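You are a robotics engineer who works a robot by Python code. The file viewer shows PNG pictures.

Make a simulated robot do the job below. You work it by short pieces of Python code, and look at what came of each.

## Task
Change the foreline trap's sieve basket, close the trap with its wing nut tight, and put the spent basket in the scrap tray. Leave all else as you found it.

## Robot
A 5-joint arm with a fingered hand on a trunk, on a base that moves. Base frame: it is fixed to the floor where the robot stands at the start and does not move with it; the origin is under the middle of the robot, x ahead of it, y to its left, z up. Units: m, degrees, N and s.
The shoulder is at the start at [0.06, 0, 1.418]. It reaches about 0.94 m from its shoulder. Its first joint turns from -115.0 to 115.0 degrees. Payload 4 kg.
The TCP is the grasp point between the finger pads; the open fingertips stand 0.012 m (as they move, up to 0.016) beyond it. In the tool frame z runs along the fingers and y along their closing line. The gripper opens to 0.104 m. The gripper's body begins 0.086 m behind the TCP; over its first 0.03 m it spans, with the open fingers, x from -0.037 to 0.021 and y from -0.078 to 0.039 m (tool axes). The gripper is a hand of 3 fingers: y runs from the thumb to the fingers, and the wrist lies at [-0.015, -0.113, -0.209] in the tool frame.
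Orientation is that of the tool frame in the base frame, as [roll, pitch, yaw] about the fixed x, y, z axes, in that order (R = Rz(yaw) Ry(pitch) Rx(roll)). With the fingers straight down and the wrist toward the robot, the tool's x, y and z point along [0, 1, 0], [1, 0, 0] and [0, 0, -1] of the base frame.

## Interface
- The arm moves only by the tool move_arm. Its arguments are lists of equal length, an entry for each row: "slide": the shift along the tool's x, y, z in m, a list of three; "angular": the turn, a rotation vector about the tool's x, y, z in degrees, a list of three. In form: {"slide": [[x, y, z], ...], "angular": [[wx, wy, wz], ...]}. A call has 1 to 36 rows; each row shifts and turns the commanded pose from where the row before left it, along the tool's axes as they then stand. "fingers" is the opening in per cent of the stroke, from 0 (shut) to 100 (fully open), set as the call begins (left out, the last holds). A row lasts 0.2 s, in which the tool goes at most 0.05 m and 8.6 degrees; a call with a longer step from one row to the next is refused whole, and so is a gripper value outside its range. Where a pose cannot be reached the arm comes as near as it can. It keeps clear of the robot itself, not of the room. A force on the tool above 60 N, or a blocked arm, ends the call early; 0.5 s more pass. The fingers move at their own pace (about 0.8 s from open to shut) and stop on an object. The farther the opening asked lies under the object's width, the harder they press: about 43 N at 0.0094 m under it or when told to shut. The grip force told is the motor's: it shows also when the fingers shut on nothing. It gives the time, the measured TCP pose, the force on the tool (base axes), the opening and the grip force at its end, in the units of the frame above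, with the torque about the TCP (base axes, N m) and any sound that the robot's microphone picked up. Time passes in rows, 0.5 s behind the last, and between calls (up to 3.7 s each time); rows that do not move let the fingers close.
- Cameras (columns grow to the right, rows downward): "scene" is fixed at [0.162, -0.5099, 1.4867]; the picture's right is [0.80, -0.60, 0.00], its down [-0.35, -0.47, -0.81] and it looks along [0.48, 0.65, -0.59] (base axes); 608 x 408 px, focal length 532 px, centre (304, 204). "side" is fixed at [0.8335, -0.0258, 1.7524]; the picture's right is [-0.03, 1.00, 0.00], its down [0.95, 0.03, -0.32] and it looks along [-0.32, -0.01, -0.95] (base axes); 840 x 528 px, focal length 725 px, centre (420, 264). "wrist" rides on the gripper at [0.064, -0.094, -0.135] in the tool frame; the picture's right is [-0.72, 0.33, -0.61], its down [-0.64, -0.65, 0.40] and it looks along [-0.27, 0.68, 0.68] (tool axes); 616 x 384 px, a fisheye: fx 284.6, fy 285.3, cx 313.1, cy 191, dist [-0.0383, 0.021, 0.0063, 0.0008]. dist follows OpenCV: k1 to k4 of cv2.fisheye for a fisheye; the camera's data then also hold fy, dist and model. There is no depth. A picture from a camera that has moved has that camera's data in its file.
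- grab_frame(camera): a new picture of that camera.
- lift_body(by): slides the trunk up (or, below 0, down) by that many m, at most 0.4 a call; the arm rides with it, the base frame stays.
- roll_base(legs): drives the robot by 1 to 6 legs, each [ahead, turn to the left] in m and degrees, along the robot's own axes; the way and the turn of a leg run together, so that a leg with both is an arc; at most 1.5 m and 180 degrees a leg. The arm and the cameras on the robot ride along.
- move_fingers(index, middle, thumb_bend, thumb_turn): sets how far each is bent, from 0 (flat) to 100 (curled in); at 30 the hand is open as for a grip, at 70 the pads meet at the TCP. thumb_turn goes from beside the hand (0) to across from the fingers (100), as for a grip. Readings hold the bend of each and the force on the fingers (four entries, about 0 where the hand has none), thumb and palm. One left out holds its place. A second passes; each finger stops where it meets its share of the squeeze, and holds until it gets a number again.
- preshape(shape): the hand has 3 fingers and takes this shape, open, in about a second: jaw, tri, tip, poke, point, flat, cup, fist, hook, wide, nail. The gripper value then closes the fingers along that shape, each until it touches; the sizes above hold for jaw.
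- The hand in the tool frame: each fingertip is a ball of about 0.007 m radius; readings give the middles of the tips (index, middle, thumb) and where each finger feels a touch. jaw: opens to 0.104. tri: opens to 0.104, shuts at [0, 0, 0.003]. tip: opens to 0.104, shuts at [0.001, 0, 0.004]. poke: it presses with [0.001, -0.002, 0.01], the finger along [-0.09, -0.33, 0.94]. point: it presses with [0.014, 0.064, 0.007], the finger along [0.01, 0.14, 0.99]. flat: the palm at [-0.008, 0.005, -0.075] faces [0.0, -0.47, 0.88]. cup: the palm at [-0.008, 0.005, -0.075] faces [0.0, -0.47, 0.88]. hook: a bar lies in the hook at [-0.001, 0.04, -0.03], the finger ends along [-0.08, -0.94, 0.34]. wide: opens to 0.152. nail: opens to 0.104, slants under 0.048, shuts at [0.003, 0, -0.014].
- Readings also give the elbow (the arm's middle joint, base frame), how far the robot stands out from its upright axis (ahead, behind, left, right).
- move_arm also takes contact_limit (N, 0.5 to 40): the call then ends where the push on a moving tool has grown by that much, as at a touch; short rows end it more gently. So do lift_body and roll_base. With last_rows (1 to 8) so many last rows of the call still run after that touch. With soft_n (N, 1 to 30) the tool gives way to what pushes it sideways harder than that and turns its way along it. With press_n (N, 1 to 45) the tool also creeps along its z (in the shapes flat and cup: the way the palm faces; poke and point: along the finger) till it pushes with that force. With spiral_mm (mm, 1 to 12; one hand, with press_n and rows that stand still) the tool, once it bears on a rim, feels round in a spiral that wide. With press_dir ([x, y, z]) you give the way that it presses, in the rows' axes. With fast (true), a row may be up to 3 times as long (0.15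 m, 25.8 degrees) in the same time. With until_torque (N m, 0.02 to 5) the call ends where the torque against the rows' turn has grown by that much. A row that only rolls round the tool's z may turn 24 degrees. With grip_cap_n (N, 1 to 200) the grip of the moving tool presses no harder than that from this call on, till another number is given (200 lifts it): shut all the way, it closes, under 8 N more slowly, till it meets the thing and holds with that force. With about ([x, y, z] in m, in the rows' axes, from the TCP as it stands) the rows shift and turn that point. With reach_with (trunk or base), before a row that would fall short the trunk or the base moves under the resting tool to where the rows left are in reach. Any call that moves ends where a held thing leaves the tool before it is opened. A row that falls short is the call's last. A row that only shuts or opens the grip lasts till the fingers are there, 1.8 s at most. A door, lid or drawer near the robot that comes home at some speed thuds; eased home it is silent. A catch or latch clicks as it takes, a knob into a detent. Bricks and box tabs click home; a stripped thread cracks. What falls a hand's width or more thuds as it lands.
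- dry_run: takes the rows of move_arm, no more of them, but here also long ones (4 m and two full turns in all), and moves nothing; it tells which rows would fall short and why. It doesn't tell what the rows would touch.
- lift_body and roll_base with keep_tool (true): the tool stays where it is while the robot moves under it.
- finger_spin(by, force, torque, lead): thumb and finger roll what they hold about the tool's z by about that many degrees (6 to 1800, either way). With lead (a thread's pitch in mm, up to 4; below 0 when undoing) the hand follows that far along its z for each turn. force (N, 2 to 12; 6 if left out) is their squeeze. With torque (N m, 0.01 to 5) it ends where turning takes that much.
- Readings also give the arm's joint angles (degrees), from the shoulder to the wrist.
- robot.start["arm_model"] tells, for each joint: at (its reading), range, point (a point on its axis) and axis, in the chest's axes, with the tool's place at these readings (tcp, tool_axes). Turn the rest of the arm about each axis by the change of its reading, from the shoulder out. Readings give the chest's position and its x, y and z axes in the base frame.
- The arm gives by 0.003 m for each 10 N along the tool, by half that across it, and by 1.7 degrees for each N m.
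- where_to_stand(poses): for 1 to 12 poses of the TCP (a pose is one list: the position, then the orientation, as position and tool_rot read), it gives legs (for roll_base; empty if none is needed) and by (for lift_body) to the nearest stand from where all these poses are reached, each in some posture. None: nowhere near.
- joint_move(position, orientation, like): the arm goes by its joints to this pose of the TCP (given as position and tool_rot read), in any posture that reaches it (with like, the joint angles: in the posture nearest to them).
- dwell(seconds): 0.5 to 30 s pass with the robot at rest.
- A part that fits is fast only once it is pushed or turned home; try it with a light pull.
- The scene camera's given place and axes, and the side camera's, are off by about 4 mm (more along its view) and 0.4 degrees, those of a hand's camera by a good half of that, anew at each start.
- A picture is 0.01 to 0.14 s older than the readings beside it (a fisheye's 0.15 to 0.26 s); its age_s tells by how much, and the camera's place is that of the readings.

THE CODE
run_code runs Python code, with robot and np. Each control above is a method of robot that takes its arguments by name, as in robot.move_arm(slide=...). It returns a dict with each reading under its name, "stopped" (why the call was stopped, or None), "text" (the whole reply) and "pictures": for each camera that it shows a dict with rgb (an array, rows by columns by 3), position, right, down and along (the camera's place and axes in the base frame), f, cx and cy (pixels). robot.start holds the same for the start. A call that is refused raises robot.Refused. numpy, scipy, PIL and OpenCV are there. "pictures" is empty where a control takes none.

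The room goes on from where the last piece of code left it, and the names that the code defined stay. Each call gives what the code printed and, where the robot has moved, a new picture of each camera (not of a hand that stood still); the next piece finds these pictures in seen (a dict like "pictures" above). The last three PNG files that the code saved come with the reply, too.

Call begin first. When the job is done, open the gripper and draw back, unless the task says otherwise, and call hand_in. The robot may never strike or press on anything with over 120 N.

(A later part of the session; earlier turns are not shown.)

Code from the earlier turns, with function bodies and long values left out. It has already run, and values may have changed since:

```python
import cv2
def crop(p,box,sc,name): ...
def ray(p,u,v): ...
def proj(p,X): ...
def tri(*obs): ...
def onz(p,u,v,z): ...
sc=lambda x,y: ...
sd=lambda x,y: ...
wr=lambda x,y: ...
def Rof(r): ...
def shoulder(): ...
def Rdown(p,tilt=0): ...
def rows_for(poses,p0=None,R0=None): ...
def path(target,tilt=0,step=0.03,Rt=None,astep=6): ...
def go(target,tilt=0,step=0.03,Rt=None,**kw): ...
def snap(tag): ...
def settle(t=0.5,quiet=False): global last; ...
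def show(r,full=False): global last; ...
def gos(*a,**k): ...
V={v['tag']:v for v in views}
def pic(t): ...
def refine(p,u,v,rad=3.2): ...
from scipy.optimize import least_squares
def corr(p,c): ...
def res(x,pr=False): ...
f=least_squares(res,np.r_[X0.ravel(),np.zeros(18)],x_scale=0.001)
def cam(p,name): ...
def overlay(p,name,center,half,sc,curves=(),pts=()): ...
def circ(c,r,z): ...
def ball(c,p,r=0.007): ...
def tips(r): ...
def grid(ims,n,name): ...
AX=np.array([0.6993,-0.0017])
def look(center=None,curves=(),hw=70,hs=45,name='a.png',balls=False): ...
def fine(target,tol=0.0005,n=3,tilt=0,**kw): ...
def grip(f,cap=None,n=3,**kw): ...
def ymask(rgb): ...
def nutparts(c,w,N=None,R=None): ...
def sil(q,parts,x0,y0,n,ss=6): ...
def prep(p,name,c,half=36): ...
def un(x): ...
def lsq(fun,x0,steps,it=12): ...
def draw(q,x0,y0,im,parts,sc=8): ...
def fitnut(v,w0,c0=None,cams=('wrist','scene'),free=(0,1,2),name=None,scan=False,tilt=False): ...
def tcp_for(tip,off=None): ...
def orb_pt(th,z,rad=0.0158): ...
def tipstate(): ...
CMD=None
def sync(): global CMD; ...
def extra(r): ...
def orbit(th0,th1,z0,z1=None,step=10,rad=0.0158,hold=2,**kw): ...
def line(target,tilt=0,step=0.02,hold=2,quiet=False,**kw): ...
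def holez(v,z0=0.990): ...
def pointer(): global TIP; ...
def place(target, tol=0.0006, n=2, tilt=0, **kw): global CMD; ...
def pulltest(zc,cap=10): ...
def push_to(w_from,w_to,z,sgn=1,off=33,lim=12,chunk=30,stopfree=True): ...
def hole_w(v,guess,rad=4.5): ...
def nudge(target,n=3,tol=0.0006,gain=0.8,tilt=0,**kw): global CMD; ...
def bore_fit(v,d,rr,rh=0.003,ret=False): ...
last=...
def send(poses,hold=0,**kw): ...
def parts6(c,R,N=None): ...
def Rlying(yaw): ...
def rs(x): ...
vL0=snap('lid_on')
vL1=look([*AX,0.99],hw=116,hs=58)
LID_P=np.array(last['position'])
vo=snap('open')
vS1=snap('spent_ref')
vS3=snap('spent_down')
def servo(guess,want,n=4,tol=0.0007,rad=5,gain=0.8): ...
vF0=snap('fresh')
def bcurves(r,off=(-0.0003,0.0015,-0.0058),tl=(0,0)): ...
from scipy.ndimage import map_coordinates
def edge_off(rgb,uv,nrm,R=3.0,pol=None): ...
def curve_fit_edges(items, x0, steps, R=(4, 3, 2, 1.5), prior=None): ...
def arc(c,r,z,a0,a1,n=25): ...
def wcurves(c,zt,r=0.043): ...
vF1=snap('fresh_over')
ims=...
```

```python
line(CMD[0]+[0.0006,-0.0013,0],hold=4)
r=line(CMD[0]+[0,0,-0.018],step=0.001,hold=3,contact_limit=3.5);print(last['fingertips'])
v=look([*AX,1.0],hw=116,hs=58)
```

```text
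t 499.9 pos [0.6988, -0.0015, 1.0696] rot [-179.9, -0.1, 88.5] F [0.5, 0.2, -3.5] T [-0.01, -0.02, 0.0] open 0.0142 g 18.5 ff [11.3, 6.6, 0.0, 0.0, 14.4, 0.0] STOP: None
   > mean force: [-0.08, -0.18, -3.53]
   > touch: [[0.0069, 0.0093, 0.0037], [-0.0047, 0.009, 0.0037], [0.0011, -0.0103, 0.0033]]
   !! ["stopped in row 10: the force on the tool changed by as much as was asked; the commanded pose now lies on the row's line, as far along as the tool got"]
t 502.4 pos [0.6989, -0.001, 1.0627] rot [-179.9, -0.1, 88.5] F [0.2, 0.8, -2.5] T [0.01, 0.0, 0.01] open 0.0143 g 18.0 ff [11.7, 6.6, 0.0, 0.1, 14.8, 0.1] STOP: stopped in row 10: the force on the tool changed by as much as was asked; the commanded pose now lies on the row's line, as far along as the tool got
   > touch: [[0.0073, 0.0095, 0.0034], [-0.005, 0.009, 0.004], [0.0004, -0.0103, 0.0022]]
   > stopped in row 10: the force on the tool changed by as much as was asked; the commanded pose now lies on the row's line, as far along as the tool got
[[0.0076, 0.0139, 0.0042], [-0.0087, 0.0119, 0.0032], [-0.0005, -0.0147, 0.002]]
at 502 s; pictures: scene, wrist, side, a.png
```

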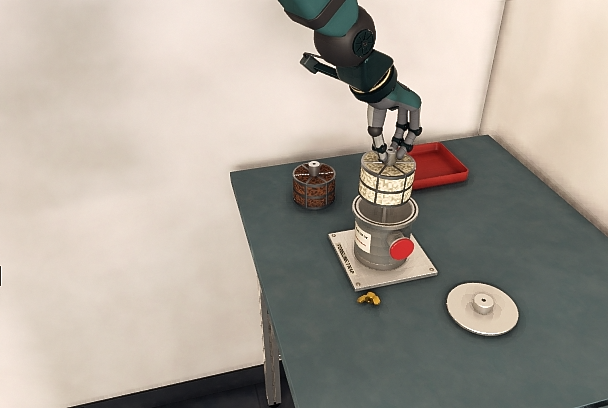

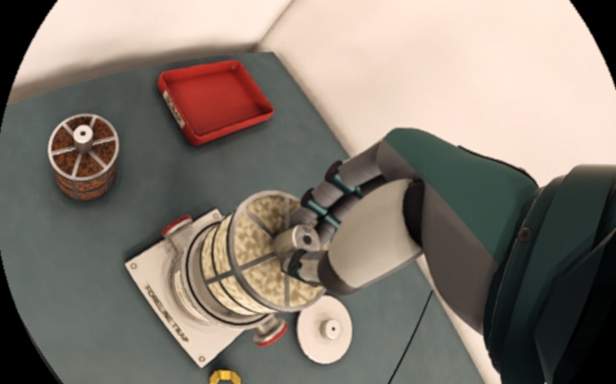

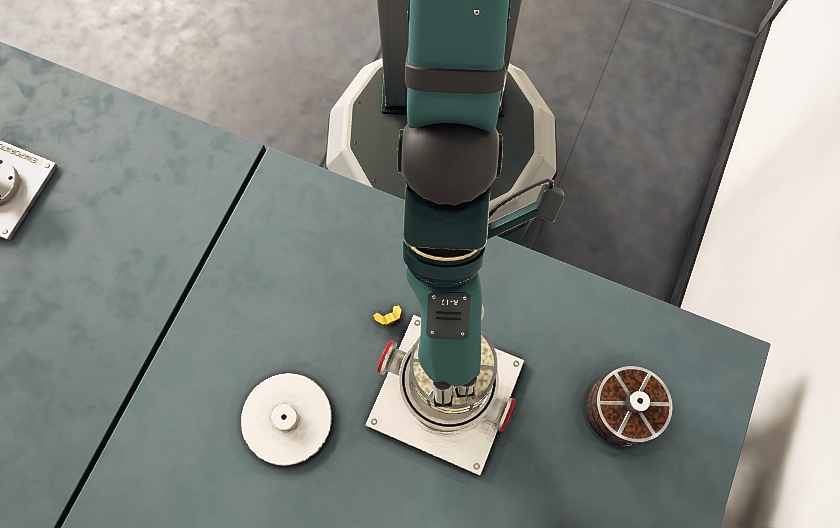

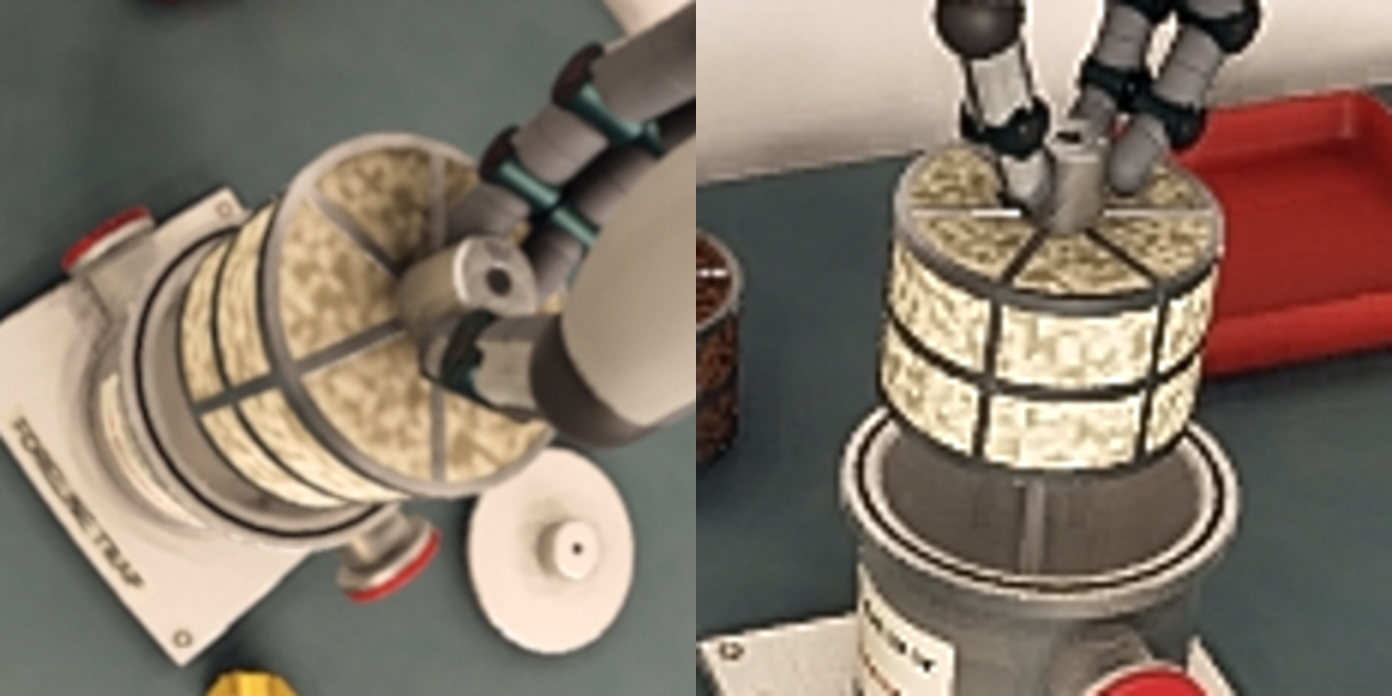

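```python
line(CMD[0]+[0,0,0.003],hold=4);settle(quiet=True)
def dark_off(rgb,uv,nrm,R=3.0):
    f=cv2.GaussianBlur(rgb.astype(np.float32).mean(2),(0,0),0.7);ts=np.arange(-R,R+0.01,0.1)
    P_=uv[:,None,:]+ts[None,:,None]*nrm[:,None,:]
    val=map_coordinates(f,[P_[...,1],P_[...,0]],order=3,mode='nearest');return ts[val.argmin(1)]
def fit_dark(q,rgb,fn,x0):
    x=np.array(x0,float)
    for Rr in (3.5,2.5,1.5):
        uv=proj(q,fn(x));t=np.gradient(uv,axis=0);n=np.stack([t[:,1],-t[:,0]],1);n/=np.linalg.norm(n,axis=1)[:,None]
        tg=uv+dark_off(rgb,uv,n,Rr)[:,None]*n
        f=least_squares(lambda z:((proj(q,fn(z/1000))-tg)*n).sum(1),x*1000,loss='cauchy',f_scale=0.4);x=f.x/1000
    return x,np.sqrt(np.median(f.fun**2))
qo=cam(vo['wrist'],'wrist')
print('ring full',fit_dark(qo,vo['wrist']['rgb'],lambda x:arc(x,x[2],0.958,-60,190,60),[*AX,0.05]),fit_dark(cam(vo['scene'],'scene'),vo['scene']['rgb'],lambda x:arc(x,x[2],x[3],0,355,60),[*AX,0.05,0.958]))
def basket_off(v):
    q=cam(v['wrist'],'wrist');zt=v['r']['position'][2]+0.0058;out=[]
    ring,e1=fit_dark(q,v['wrist']['rgb'],lambda x:arc(x,0.050,0.958,80,215,40),AX)
    mid,e2=fit_dark(q,v['wrist']['rgb'],lambda x:arc(x,0.043,zt-0.054,85,205,40),AX)
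    qs=cam(v['scene'],'scene')
    mids,e3=fit_dark(qs,v['scene']['rgb'],lambda x:arc(x,0.043,zt-0.054,155,305,40),AX)
    print('ring',(ring-AX)*1000,'mid-ring(w)',(mid-ring)*1000,'mid(scene)',(mids-AX)*1000,round(e1,2),round(e2,2),round(e3,2),v['r']['position'])
basket_off(vF1);v=snap('x');basket_off(v)
print('free-standing check:');vv=V['A'];print(fit_dark(cam(vv['scene'],'scene'),vv['scene']['rgb'],lambda x:arc(x,x[2],x[3],135,290,40),[0.5991,-0.2148,0.043,0.880]))
vv=V['D'];print(fit_dark(cam(vv['wrist'],'wrist'),vv['wrist']['rgb'],lambda x:arc([0.5991,-0.2148],x[0],x[1],75,195,40),[0.043,0.880]))
```

```text
t 503.4 pos [0.6977, 0.0009, 1.0665] rot [-179.8, -0.1, 88.6] F [-0.9, 0.0, -3.2] T [-0.02, 0.01, 0.03] open 0.0143 g 18.0 ff [11.7, 6.6, 0.1, 0.1, 14.7, 0.1] STOP: None
   > mean force: [0.0, 0.1, -3.14]
   > touch: [[0.0074, 0.0105, 0.0042], [-0.0049, 0.0083, 0.0049], [0.0008, -0.0102, 0.0029]]
ring full (array([ 0.6999, -0.0025,  0.0504]), np.float64(0.005685511922052513)) (array([0.9576, 0.2405, 0.0723, 0.7176]), np.float64(0.9455075266997216))
ring [ 1.7932 -0.5809] mid-ring(w) [0.3511 1.985 ] mid(scene) [0.4698 2.3306] 0.12 0.21 0.1 [0.6997, -0.0005, 1.0694]
ring [ 1.5357 -0.4312] mid-ring(w) [-1.2118  2.3585] mid(scene) [-0.7173  2.7649] 0.09 0.2 0.11 [0.6977, 0.0009, 1.0665]
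free-standing check:
(array([ 3.2545,  1.5494,  0.3129, -2.7837]), np.float64(0.21214214582620466))
(array([0.0462, 0.8894]), np.float64(0.35017435682339537))
at 504 s; pictures: scene, wrist, side
```

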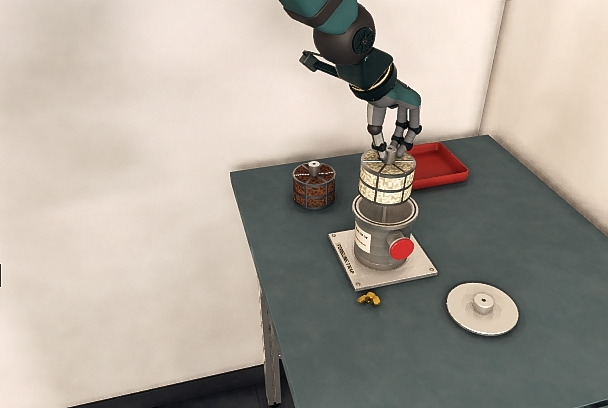

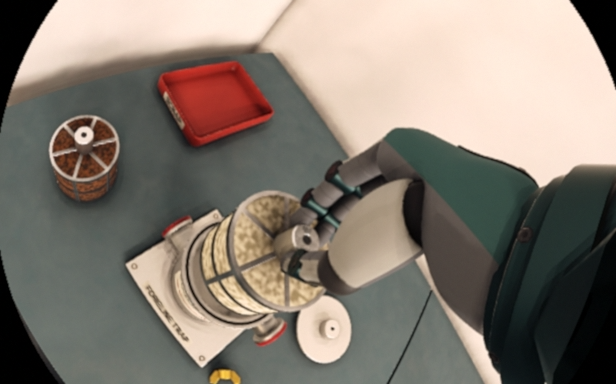

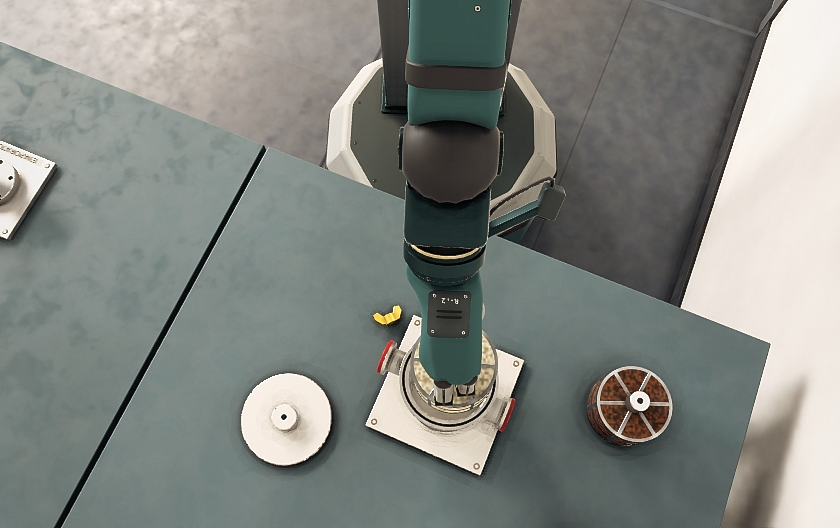

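```python
def basket_off(v):
    q=cam(v['wrist'],'wrist');zt=v['r']['position'][2]+0.0058
    ring,e1=fit_dark(q,v['wrist']['rgb'],lambda x:arc(x,0.0504,0.958,80,215,40),AX)
    mid,e2=fit_dark(q,v['wrist']['rgb'],lambda x:arc(x,0.043,zt-0.054,85,205,40),AX)
    mids,e3=fit_dark(cam(v['scene'],'scene'),v['scene']['rgb'],lambda x:arc(x,0.043,zt-0.054,155,305,40),AX)
    A=np.array([[0.56,0.83],[0.687,-0.726]]);o=np.linalg.solve(A,[A[0]@(mid-ring),A[1]@(mids-AX)])
    print('  w',((mid-ring)*1000).round(1),'s',((mids-AX)*1000).round(1),'->',(o*1000).round(1),v['r']['position']);return o
for i in range(5):
    settle(quiet=True);o=basket_off(snap('x'))
    if np.linalg.norm(o)<0.0007: break
    line(CMD[0]-0.6*np.r_[o,0],hold=4,quiet=True)
r=line(CMD[0]+[0,0,-0.014],step=0.001,hold=3,contact_limit=4);print(last['fingertips'])
settle();basket_off(snap('x'));
```

```text
w [-1.6  2.6] s [-0.7  2.7] -> [-1.2  2.3] [0.6977, 0.0009, 1.0665]
  w [-0.4  0.6] s [0.  0.1] -> [0.1 0.2] [0.7002, -0.0025, 1.0667]
t 509.9 pos [0.7007, -0.0035, 1.053] rot [-179.9, 0.2, 88.5] F [0.8, -0.5, -3.1] T [-0.04, -0.02, -0.03] open 0.0137 g 17.8 ff [10.5, 6.5, 0.0, 0.0, 14.2, 0.0] STOP: None
   > mean force: [-0.03, 0.07, -3.26]
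   > touch: [[0.007, 0.0099, 0.0042], [-0.0051, 0.0094, 0.0041], [0.001, -0.01, 0.0029]]
[[0.0086, 0.0141, 0.0038], [-0.0076, 0.0127, 0.0035], [-0.0008, -0.0159, 0.0012]]
t 510.4 pos [0.7007, -0.0035, 1.053] rot [-179.9, 0.2, 88.5] F [-0.1, 0.0, -3.3] T [-0.03, -0.03, 0.02] open 0.0136 g 18.0 ff [10.7, 6.1, 0.1, 0.1, 14.2, 0.0] STOP: None
   > mean force: [0.47, -0.15, -3.5]
   > touch: [[0.0067, 0.0101, 0.0036], [-0.0054, 0.0092, 0.0048], [0.0014, -0.0106, 0.0035]]
  w [0.1 0.3] s [ 0.4 -0.2] -> [ 0.6 -0. ] [0.7007, -0.0035, 1.053]
at 510 s; pictures: scene, wrist, side
```

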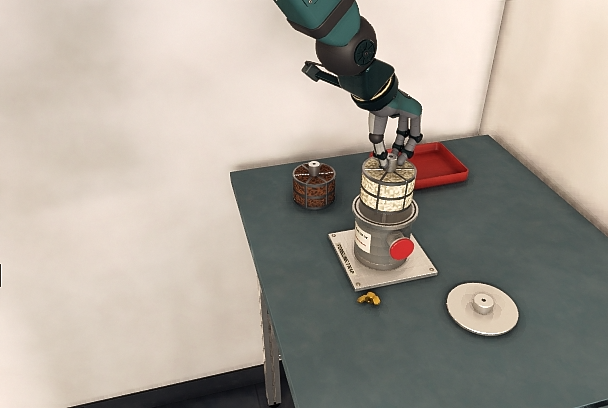

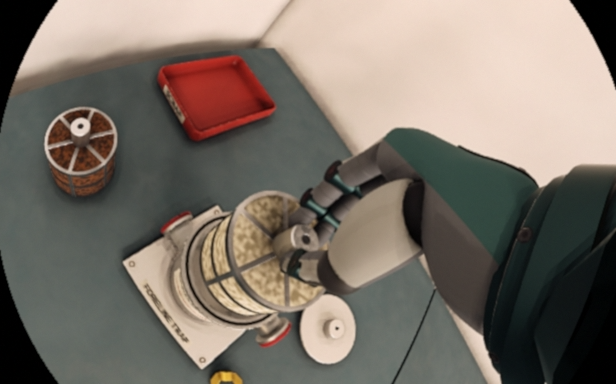

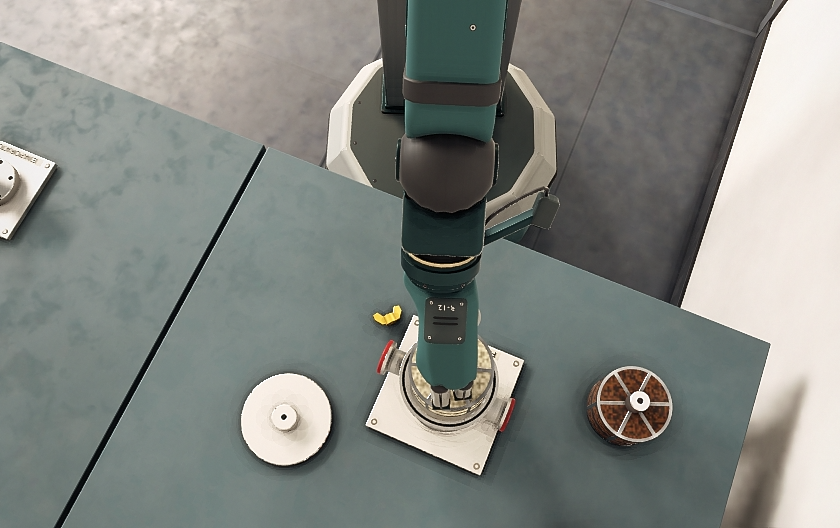

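```python
for k in range(5):
    r=line(CMD[0]+[-0.0002*(k<3),0.0003*(k<3),-0.02],step=0.002,hold=3,contact_limit=5)
    if r['stopped']: break
if not r['stopped']:
    r=line(CMD[0]+[0,0,-0.014],step=0.001,hold=3,contact_limit=5)
print(last['fingertips'])
v=look([*AX,0.955],hw=70,hs=43)
```

```text
t 513.4 pos [0.7006, -0.0019, 1.0335] rot [-179.9, 0.1, 88.5] F [-0.5, 0.4, -3.8] T [-0.01, 0.0, 0.02] open 0.014 g 18.3 ff [10.6, 6.2, 0.0, 0.0, 14.1, 0.1] STOP: None
   > mean force: [-0.13, 0.02, -3.13]
   > touch: [[0.007, 0.0094, 0.0041], [-0.0051, 0.0094, 0.0055], [0.0021, -0.0101, 0.0035]]
t 516.4 pos [0.7017, -0.0033, 1.0136] rot [-179.9, 0.2, 88.5] F [-0.4, 0.5, -2.3] T [0.01, 0.02, 0.02] open 0.014 g 17.9 ff [10.6, 5.8, 0.0, 0.1, 14.5, 0.1] STOP: None
   > mean force: [-0.62, -0.07, -2.95]
   > touch: [[0.0071, 0.0094, 0.0041], [-0.0048, 0.0082, 0.0039], [0.0025, -0.0092, 0.0027]]
t 519.4 pos [0.701, -0.0021, 0.9941] rot [-179.9, 0.1, 88.5] F [-1.5, 0.0, -3.0] T [-0.01, 0.0, 0.0] open 0.0139 g 18.2 ff [10.6, 5.3, 0.0, 0.0, 14.3, 0.0] STOP: None
   > mean force: [-1.2, 0.13, -3.03]
   > touch: [[0.0072, 0.0096, 0.0038], [-0.0052, 0.0083, 0.0032], [0.0011, -0.0099, 0.0031]]
t 522.4 pos [0.701, -0.0025, 0.9752] rot [-179.9, 0.1, 88.5] F [-0.6, -0.6, -2.9] T [-0.02, 0.04, 0.03] open 0.0138 g 18.0 ff [11.8, 3.5, 0.1, 0.1, 14.9, 0.0] STOP: None
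   > mean force: [-0.84, 0.27, -2.93]
   > touch: [[0.0075, 0.0102, 0.0034], [-0.0049, 0.0081, 0.0042], [0.0016, -0.0099, 0.0038]]
t 525.4 pos [0.6999, -0.0029, 0.9533] rot [-179.9, 0.2, 88.5] F [-0.7, -0.7, -3.1] T [-0.01, 0.01, 0.0] open 0.0137 g 17.6 ff [11.9, 2.8, 0.0, 0.0, 14.7, 0.1] STOP: None
   > mean force: [-1.11, 0.46, -2.88]
   > touch: [[0.0069, 0.0102, 0.0037], [-0.005, 0.0066, 0.0037], [0.0007, -0.0099, 0.0031]]
   !! ["stopped in row 8: the force on the tool changed by as much as was asked; the commanded pose now lies on the row's line, as far along as the tool got"]
t 527.5 pos [0.7003, -0.0023, 0.9502] rot [-179.9, 0.2, 88.5] F [-1.1, -0.6, -0.3] T [-0.01, -0.01, 0.01] open 0.0135 g 18.7 ff [12.9, 3.0, 0.1, 0.0, 15.2, 0.1] STOP: stopped in row 8: the force on the tool changed by as much as was asked; the commanded pose now lies on the row's line, as far along as the tool got
   > touch: [[0.0074, 0.0099, 0.0043], [-0.0046, 0.0079, 0.0036], [0.0001, -0.0104, 0.0027]]
   > stopped in row 8: the force on the tool changed by as much as was asked; the commanded pose now lies on the row's line, as far along as the tool got
[[0.0076, 0.0144, 0.0039], [-0.0089, 0.0104, 0.0045], [0.0001, -0.0148, 0.0028]]
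at 527 s; pictures: scene, wrist, side, a.png
```

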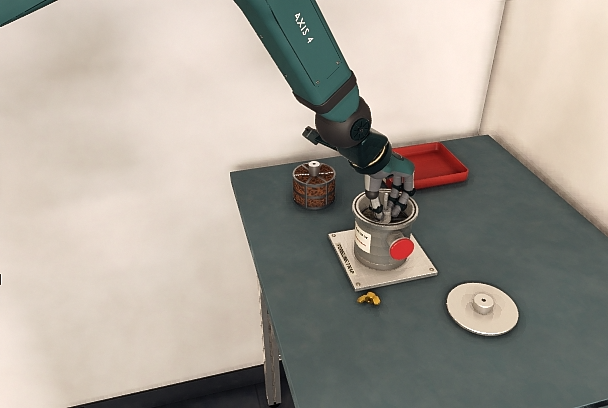

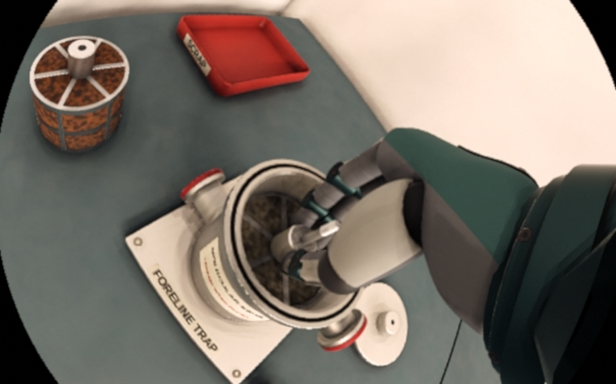

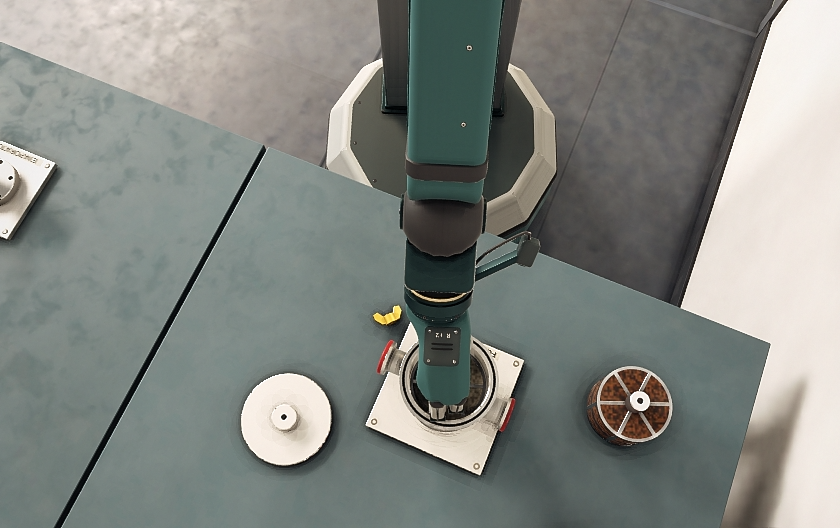

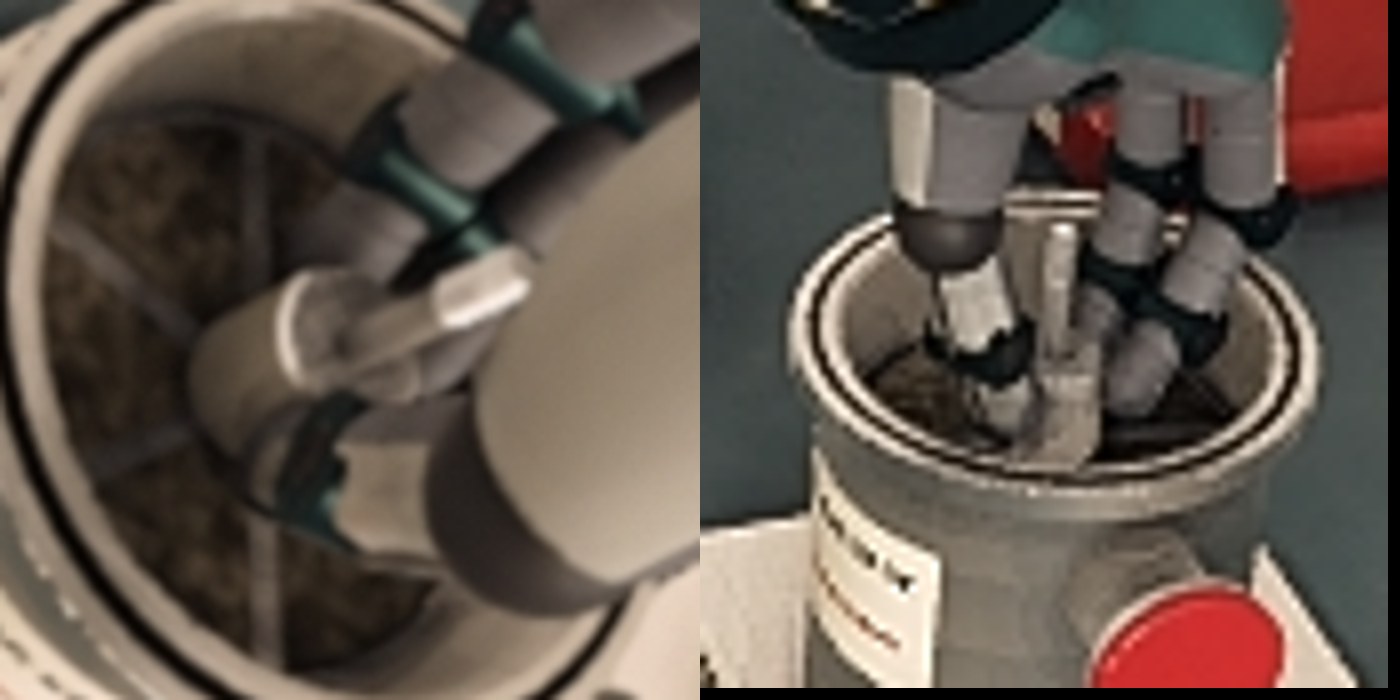

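```python
grip(24,n=4)
line(CMD[0]+[0,0,0.05],step=0.005,hold=2,contact_limit=4)
line([0.699,-0.001,1.05],quiet=True,hold=3,fingers=55);settle()
vn=snap('newin')
cur=[circ(AX,0.011,0.953)]
grid([overlay(v_[n],n,[*AX,0.96],h,int(350/h),cur) for v_ in (vo,vn) for n,h in (('wrist',58),('scene',25))],2,'a.png')
```

```text
t 529.0 pos [0.7003, -0.0021, 0.9501] rot [-179.9, 0.2, 88.5] F [-0.1, -0.1, 0.6] T [-0.01, 0.04, 0.01] open 0.0251 g 0.1 ff [0.0, 0.4, 0.1, 0.0, 0.0, 0.0] STOP: None
   > mean force: [-0.09, -0.25, 0.01]
   > touch: [-, [-0.0102, 0.0419, -0.0061], -]
   tips [[0.0088, 0.0199, 0.0033], [-0.0089, 0.0189, 0.0032], [0.0001, -0.0205, 0.0029]] [60.0, 61.0, 60.0, 100.0]
t 531.6 pos [0.701, -0.0032, 1.0] rot [-179.9, 0.2, 88.5] F [0.0, 0.0, -0.1] T [0.02, -0.01, 0.01] open 0.0252 g 0.1 ff [0.0, 0.1, 0.1, 0.0, 0.0, 0.0] STOP: None
   > mean force: [0.04, 0.17, -0.15]
t 533.4 pos [0.6995, -0.0015, 1.0495] rot [179.9, 0.0, 88.5] F [0.4, -0.2, -0.4] T [0.03, 0.01, 0.01] open 0.0556 g 0.1 ff [0.0, 0.0, 0.1, 0.0, 0.0, 0.0] STOP: None
   > mean force: [-0.15, -0.19, -0.27]
at 533 s; pictures: scene, wrist, side, a.png
```

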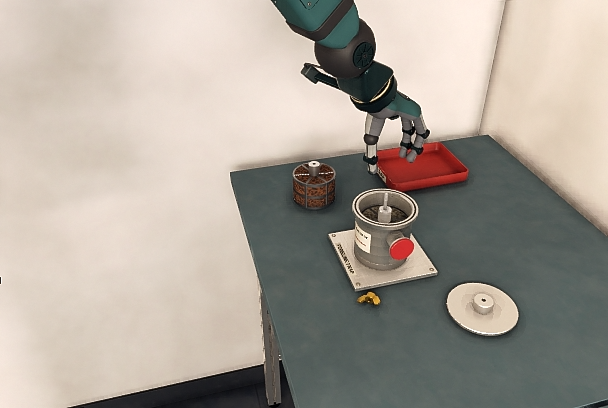

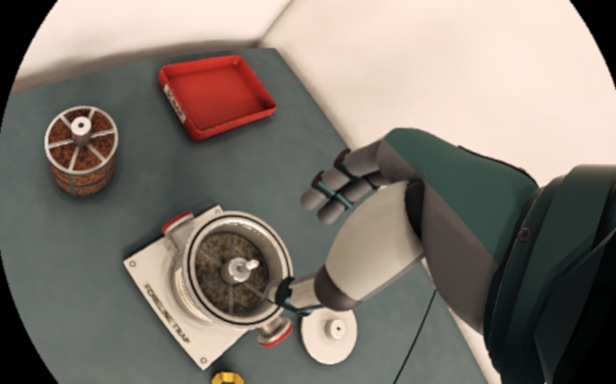

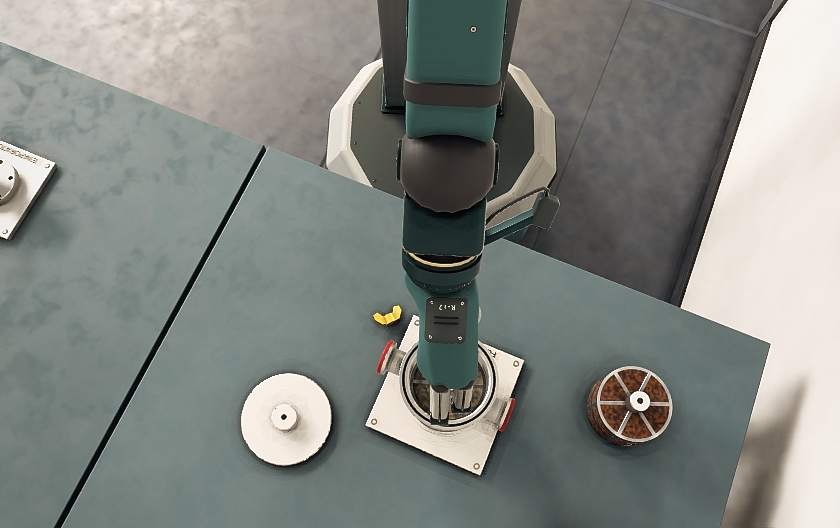

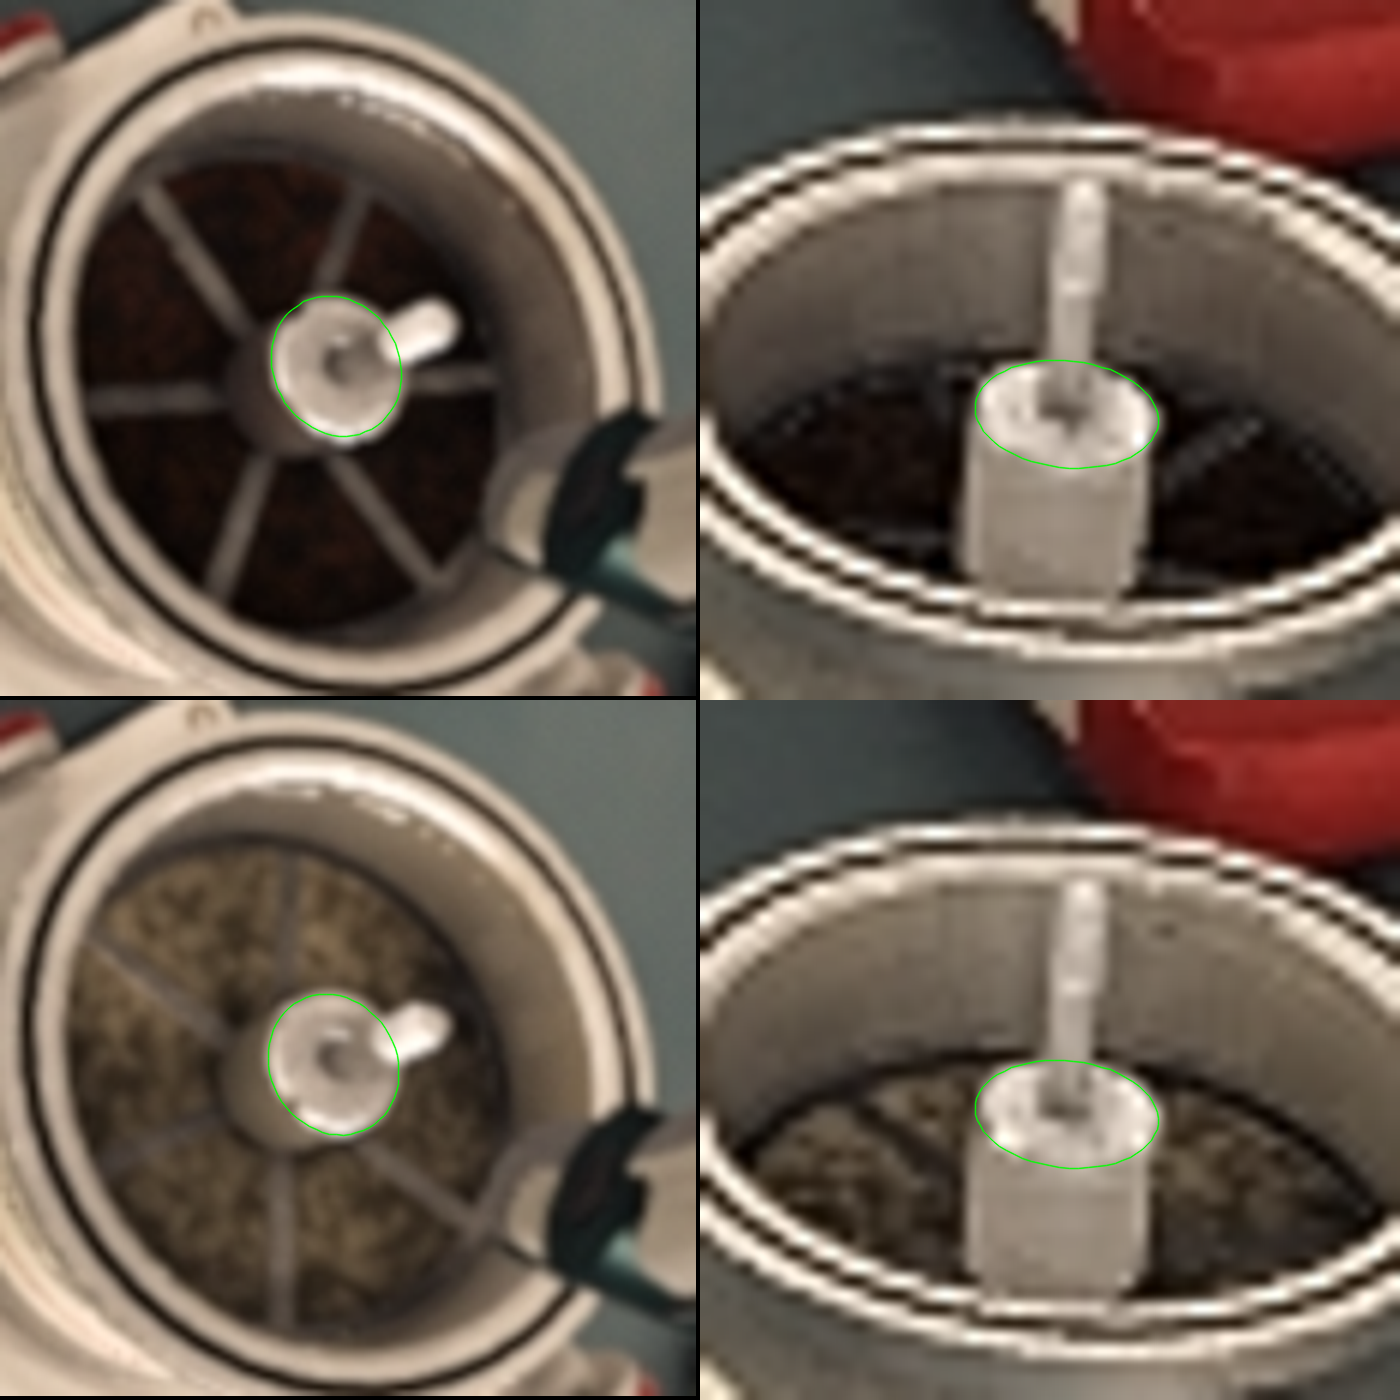

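```python
Xl,Lref=hole_w(vL1,np.array(vL1['r']['position'])+[0.001,0,0.0034],rad=5);print(Xl,Lref)
line([*LID_P[:2],1.05],quiet=True,step=0.025)
line([*LID_P[:2],0.895],quiet=True,step=0.02,hold=3)
G=np.array([0.7365,-0.196,0.8733]);v=snap('s');X,Xt=hole_w(v,G,rad=4.5);print(X,Xt)
line(CMD[0]+(X-Rof(last)@np.array([-0.0008,0.001,0])-np.array(last['position']))*[1,1,0]+[0,0,0.877-last['position'][2]],step=0.005,hold=4,contact_limit=3)
servo(X,np.array([-0.0008,0.001,0.003]),n=4,gain=0.6,tol=0.0009)
r=line(CMD[0]+[0,0,-0.009],step=0.001,hold=2,contact_limit=2.5)
v=look(np.array(last['position']),hw=87,hs=43);print(hole_w(v,X,rad=5))
```

```text
[ 0.6985 -0.0009  1.0407] [ 0.0006  0.0016 -0.0034]
[ 0.7373 -0.1952  0.8733] [0.0005 0.0013 0.0205]
t 539.7 pos [0.7362, -0.194, 0.8769] rot [179.7, 0.0, 72.6] F [0.0, -0.3, 0.6] T [0.0, -0.03, 0.02] open 0.0556 g 0.2 ff [0.0, 0.0, 0.0, 0.0, 0.0, 0.1] STOP: None
   > mean force: [-0.12, 0.06, -0.09]
  off [-1.6 -1.5  0.6] [0.7362, -0.194, 0.8769]
  off [0.3 0.4 0.3] [0.7364, -0.1958, 0.8766]
   !! ["stopped in row 11: the force on the tool changed by as much as was asked; the commanded pose now lies on the row's line, as far along as the tool got"]
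t 543.6 pos [0.7357, -0.1937, 0.8687] rot [179.8, 0.0, 72.6] F [0.4, 0.5, -0.2] T [0.0, 0.04, -0.01] open 0.0556 g 0.1 ff [0.1, 0.2, 0.0, 0.1, 0.5, 0.0] STOP: stopped in row 11: the force on the tool changed by as much as was asked; the commanded pose now lies on the row's line, as far along as the tool got
   > touch: [-, -, [0.0042, -0.0401, 0.0121]]
   > stopped in row 11: the force on the tool changed by as much as was asked; the commanded pose now lies on the row's line, as far along as the tool got
(array([ 0.7375, -0.1953,  0.8733]), array([-0.001 ,  0.0022, -0.0046]))
at 544 s; pictures: scene, wrist, side, a.png
```

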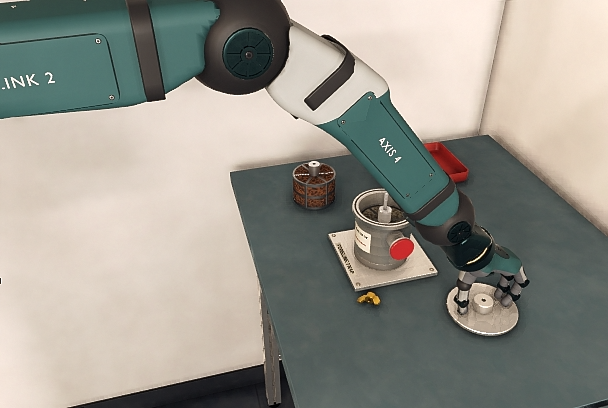

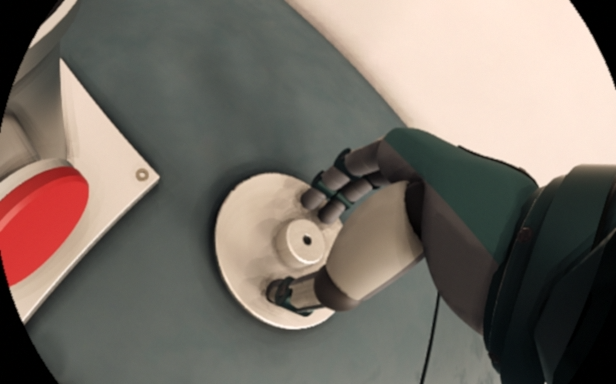

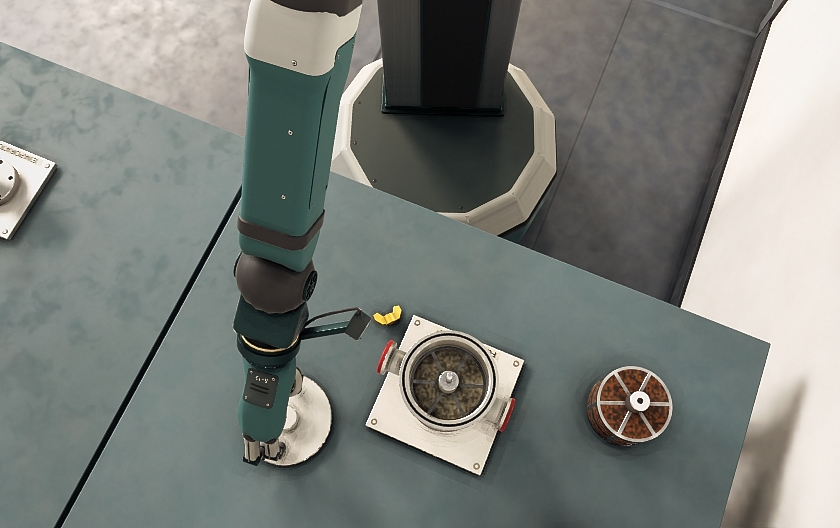

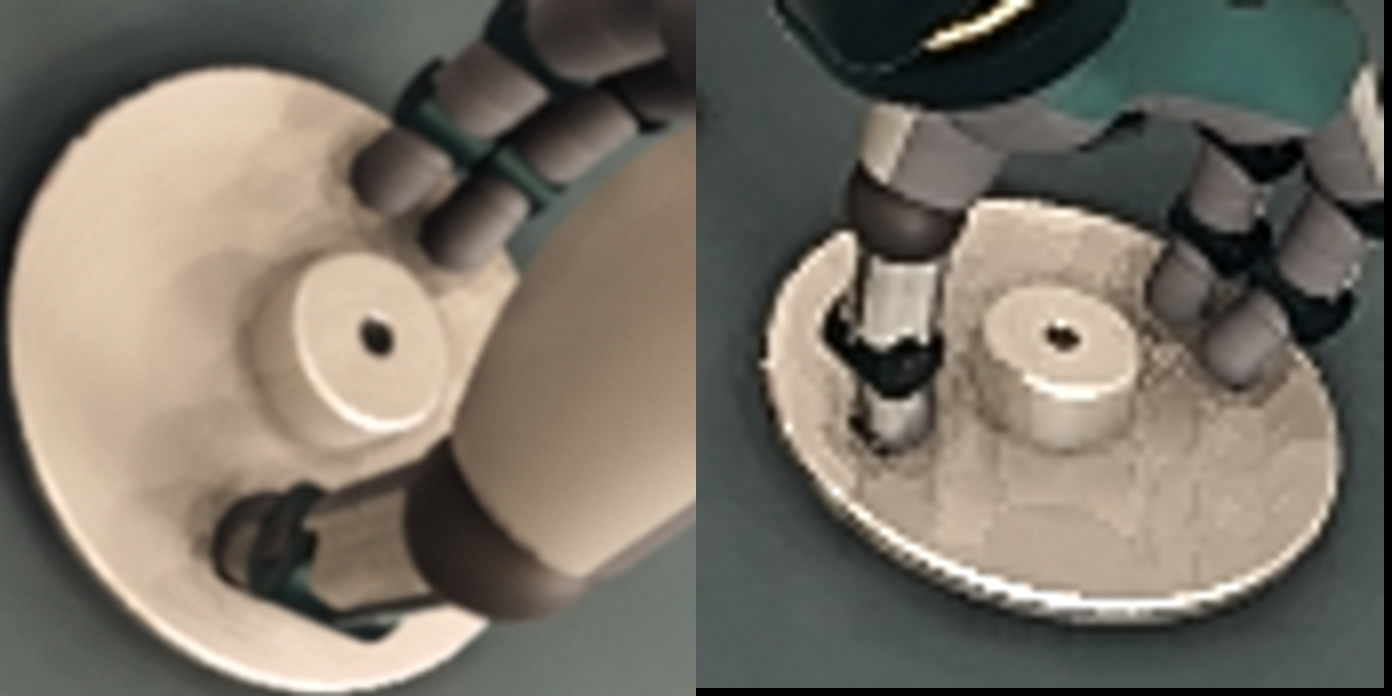

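```python
line(CMD[0]+[0,0,0.001],hold=2,quiet=True)
grip(0,cap=20,n=12);print(extra(last))
line(CMD[0]+[0,0,0.015],step=0.003,hold=3);settle(1.5,quiet=True)
v=snap('l');print(hole_w(v,np.array(last['position'])+[0.001,0,0.0034],rad=5),last['fingertips'])
assert last['opening']>0.018
line([*CMD[0][:2],1.03],step=0.012,hold=1,quiet=True);line([0.6985,-0.0015,1.03],step=0.012,hold=2,quiet=True)
line([0.6985,-0.0015,1.01],step=0.004,hold=3,contact_limit=3);nudge([0.6985,-0.0015,1.009],gain=0.6);settle(quiet=True)
SCR={'s1':f.x[6:9],'s2':f.x[9:12]} if False else {'s1':np.array([0.6125,-0.0394,0.859]),'s2':np.array([0.6616,0.0856,0.8578])}
def reg(v):
    q=cam(v['wrist'],'wrist');o=[]
    for k,X in SCR.items():
        u=proj(q,X)[0];a,b=refine(v['wrist'],u[0],u[1],5.0);o.append(onz(q,a,b,X[2])[:2]-X[:2])
    return np.mean(o,0),np.array(o)
def lid_off(v,dz=0.012,zl=None):
    q=cam(v['wrist'],'wrist');qs=cam(v['scene'],'scene');zl=v['r']['position'][2]-dz if zl is None else zl
    xw,e1,_=curve_fit_edges([(q,v['wrist']['rgb'],lambda x:arc(x,0.056,zl,15,245,60),None)],AX,np.array([1e-3]*2))
    xs,e2,_=curve_fit_edges([(qs,v['scene']['rgb'],lambda x:arc(x,0.056,zl,95,150,20),None),(qs,v['scene']['rgb'],lambda x:arc(x,0.056,zl,290,350,20),None)],AX,np.array([1e-3]*2),R=(3,2,1.5),prior=lambda x:(x-AX)/0.01)
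    rg,_=reg(v);h,ht=hole_w(v,[*AX,zl+0.0154],rad=5)
    print('  rim w',((xw-AX-rg)*1000).round(1),'hole w',((h[:2]-AX-rg)*1000).round(1),'reg',(rg*1000).round(1),'scene lat %.1f'%((xs-AX)@[0.687,-0.726]*1000),round(e1,2),round(e2,2),v['r']['position'])
    return xw-AX-rg,h[:2]-AX-rg,(xs-AX)@[0.687,-0.726]
lid_off(vL0);lid_off(V['A'],zl=0.9628);lid_off(vL1)
v=snap('l');lid_off(v)
zl=last['position'][2]-0.012;look([*AX,zl],[circ(AX,0.056,zl),circ(AX,0.003,zl+0.0154)],hw=87,hs=43);
```

```text
t 548.1 pos [0.7358, -0.194, 0.8702] rot [179.7, 0.0, 72.6] F [-0.5, -0.1, 0.4] T [-0.02, -0.02, -0.03] open 0.0192 g 19.8 ff [10.9, 9.7, 0.1, 0.0, 19.2, 0.0] STOP: None
   > mean force: [-0.1, 0.09, 0.0]
   > touch: [[0.0073, 0.0136, 0.0035], [-0.0055, 0.012, 0.0034], [-0.0004, -0.0154, 0.0033]]
   tips [[0.0092, 0.0159, 0.0042], [-0.0091, 0.0163, 0.0029], [0.0003, -0.0203, 0.0035]] [62.0, 63.0, 61.0, 100.0]
['touch: [[0.0073, 0.0136, 0.0035], [-0.0055, 0.012, 0.0034], [-0.0004, -0.0154, 0.0033]]']
t 550.0 pos [0.7379, -0.1925, 0.8849] rot [179.8, 0.0, 72.6] F [-0.3, -0.5, -2.3] T [0.01, -0.01, 0.02] open 0.0192 g 20.1 ff [11.0, 9.1, 0.0, 0.0, 18.6, 0.0] STOP: None
   > mean force: [-0.08, -0.11, -2.13]
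   > touch: [[0.0074, 0.0128, 0.0042], [-0.0062, 0.0117, 0.0044], [-0.0002, -0.0155, 0.0032]]
(array([ 0.736 , -0.1949,  0.8883]), array([-0.0029, -0.0011, -0.0034])) [[0.0095, 0.0171, 0.0043], [-0.0091, 0.0163, 0.0029], [0.0005, -0.0202, 0.003]]
t 560.5 pos [0.6997, -0.0025, 1.0119] rot [179.8, -0.1, 88.4] F [-0.1, -0.3, -2.5] T [0.02, -0.02, -0.02] open 0.0193 g 19.7 ff [10.7, 7.5, 0.0, 0.0, 18.0, 0.0] STOP: None
   > mean force: [0.03, 0.12, -2.06]
   > touch: [[0.0072, 0.0121, 0.0041], [-0.0072, 0.0121, 0.0027], [-0.0001, -0.0147, 0.0032]]
nudged [0.6985, -0.0014, 1.0092] cmd-meas [-1.08 -0.16 -0.82]
  rim w [ 1.1 -0.1] hole w [2.3 3.9] reg [ 0.2 -1. ] scene lat -0.6 0.3 0.25 [0.699, -0.0017, 0.9746]
  rim w [ 0.7 -0.1] hole w [ 6.1 -3.6] reg [ 0.1 -0.9] scene lat -0.4 0.25 0.29 [0.7009, -0.0069, 1.0421]
  rim w [0.1 0.7] hole w [-0.8  1.2] reg [ 0.1 -0.4] scene lat -0.4 1.09 0.48 [0.6969, -0.0015, 1.0373]
  rim w [-0.9 -1. ] hole w [-1.7 -0.7] reg [ 0.7 -0.2] scene lat -1.1 0.88 0.22 [0.6985, -0.0015, 1.0092]
at 564 s; pictures: scene, wrist, side, a.png
```

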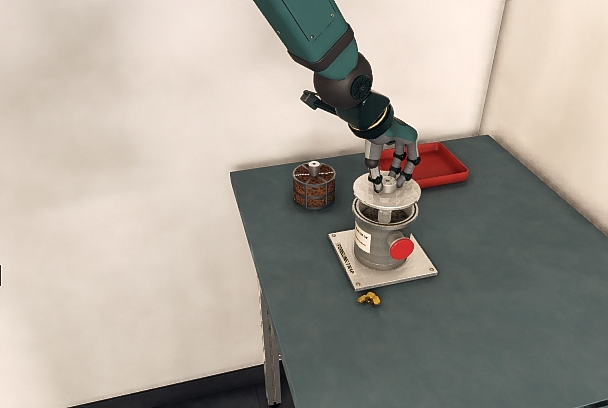

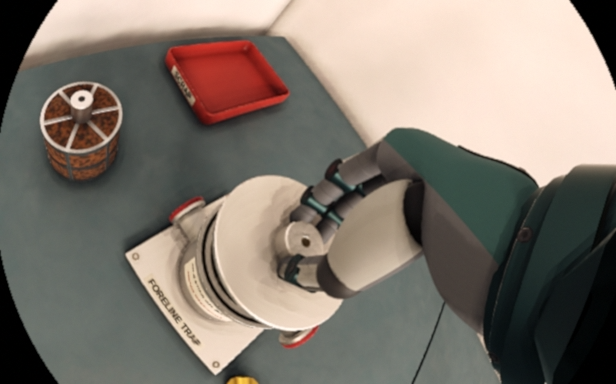

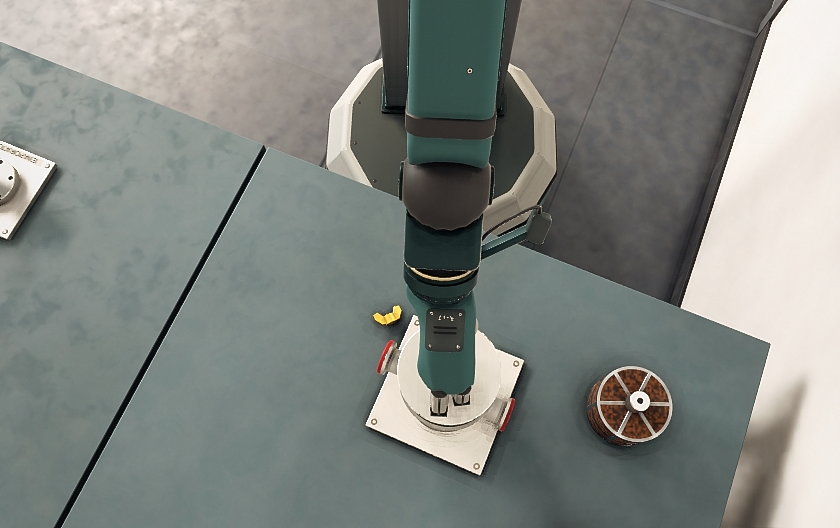

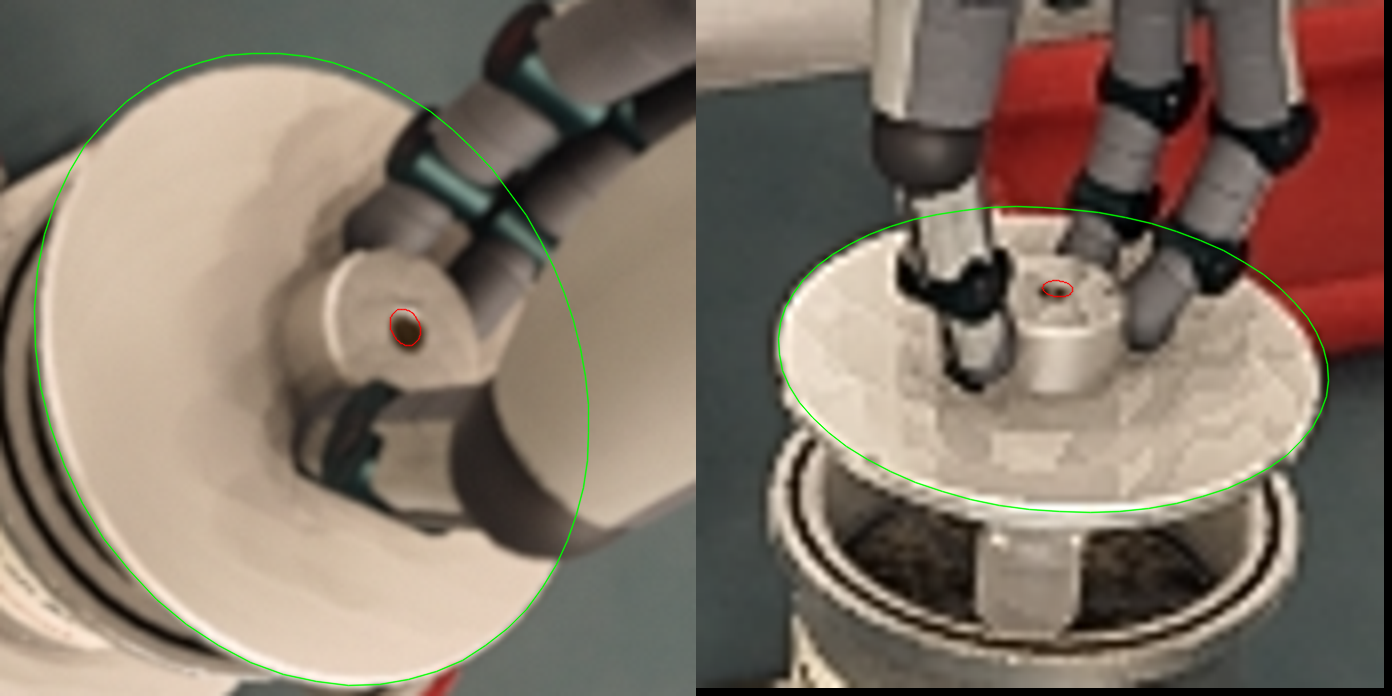

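```python
for i in range(4):
    o,h,sl_=lid_off(snap('l'));o=0.5*(o-[0.9,-0.1])+0.5*(h-[0.2,0.2])
    if np.linalg.norm(o)<0.0006: break
    line(CMD[0]-0.6*np.r_[o,0],hold=4,quiet=True);settle(quiet=True)
```

```text
rim w [-1.  -1.2] hole w [-1.7 -0.7] reg [ 0.7 -0.3] scene lat -1.0 0.86 0.22 [0.6985, -0.0015, 1.0092]
   !! ['out of reach, approached as far as the arm can: row 9 (row 9: the arm is stretched; short by 0.009 m and 0.0 degrees)']
Traceback (most recent call last):
  File "code61", line 3, in <module>
    o,h,sl_=lid_off(snap('l'));o=0.5*(o-[0.9,-0.1])+0.5*(h-[0.2,0.2])
            ~~~~~~~^^^^^^^^^^^
  File "code60", line 19, in lid_off
    rg,_=reg(v);h,ht=hole_w(v,[*AX,zl+0.0154],rad=5)
         ~~~^^^
  File "code60", line 13, in reg
    u=proj(q,X)[0];a,b=refine(v['wrist'],u[0],u[1],5.0);o.append(onz(q,a,b,X[2])[:2]-X[:2])
                       ~~~~~~^^^^^^^^^^^^^^^^^^^^^^^^^^
  File "code7", line 17, in refine
    d=np.hypot(xx-u,yy-v);bg=np.median(pt[(d>rad-0.5)&(d<rad+1)])
                                       ~~^^^^^^^^^^^^^^^^^^^^^^^
IndexError: boolean index did not match indexed array along axis 0; size of axis is 0 but size of corresponding boolean axis is 13
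at 567 s; pictures: scene, wrist, side
```

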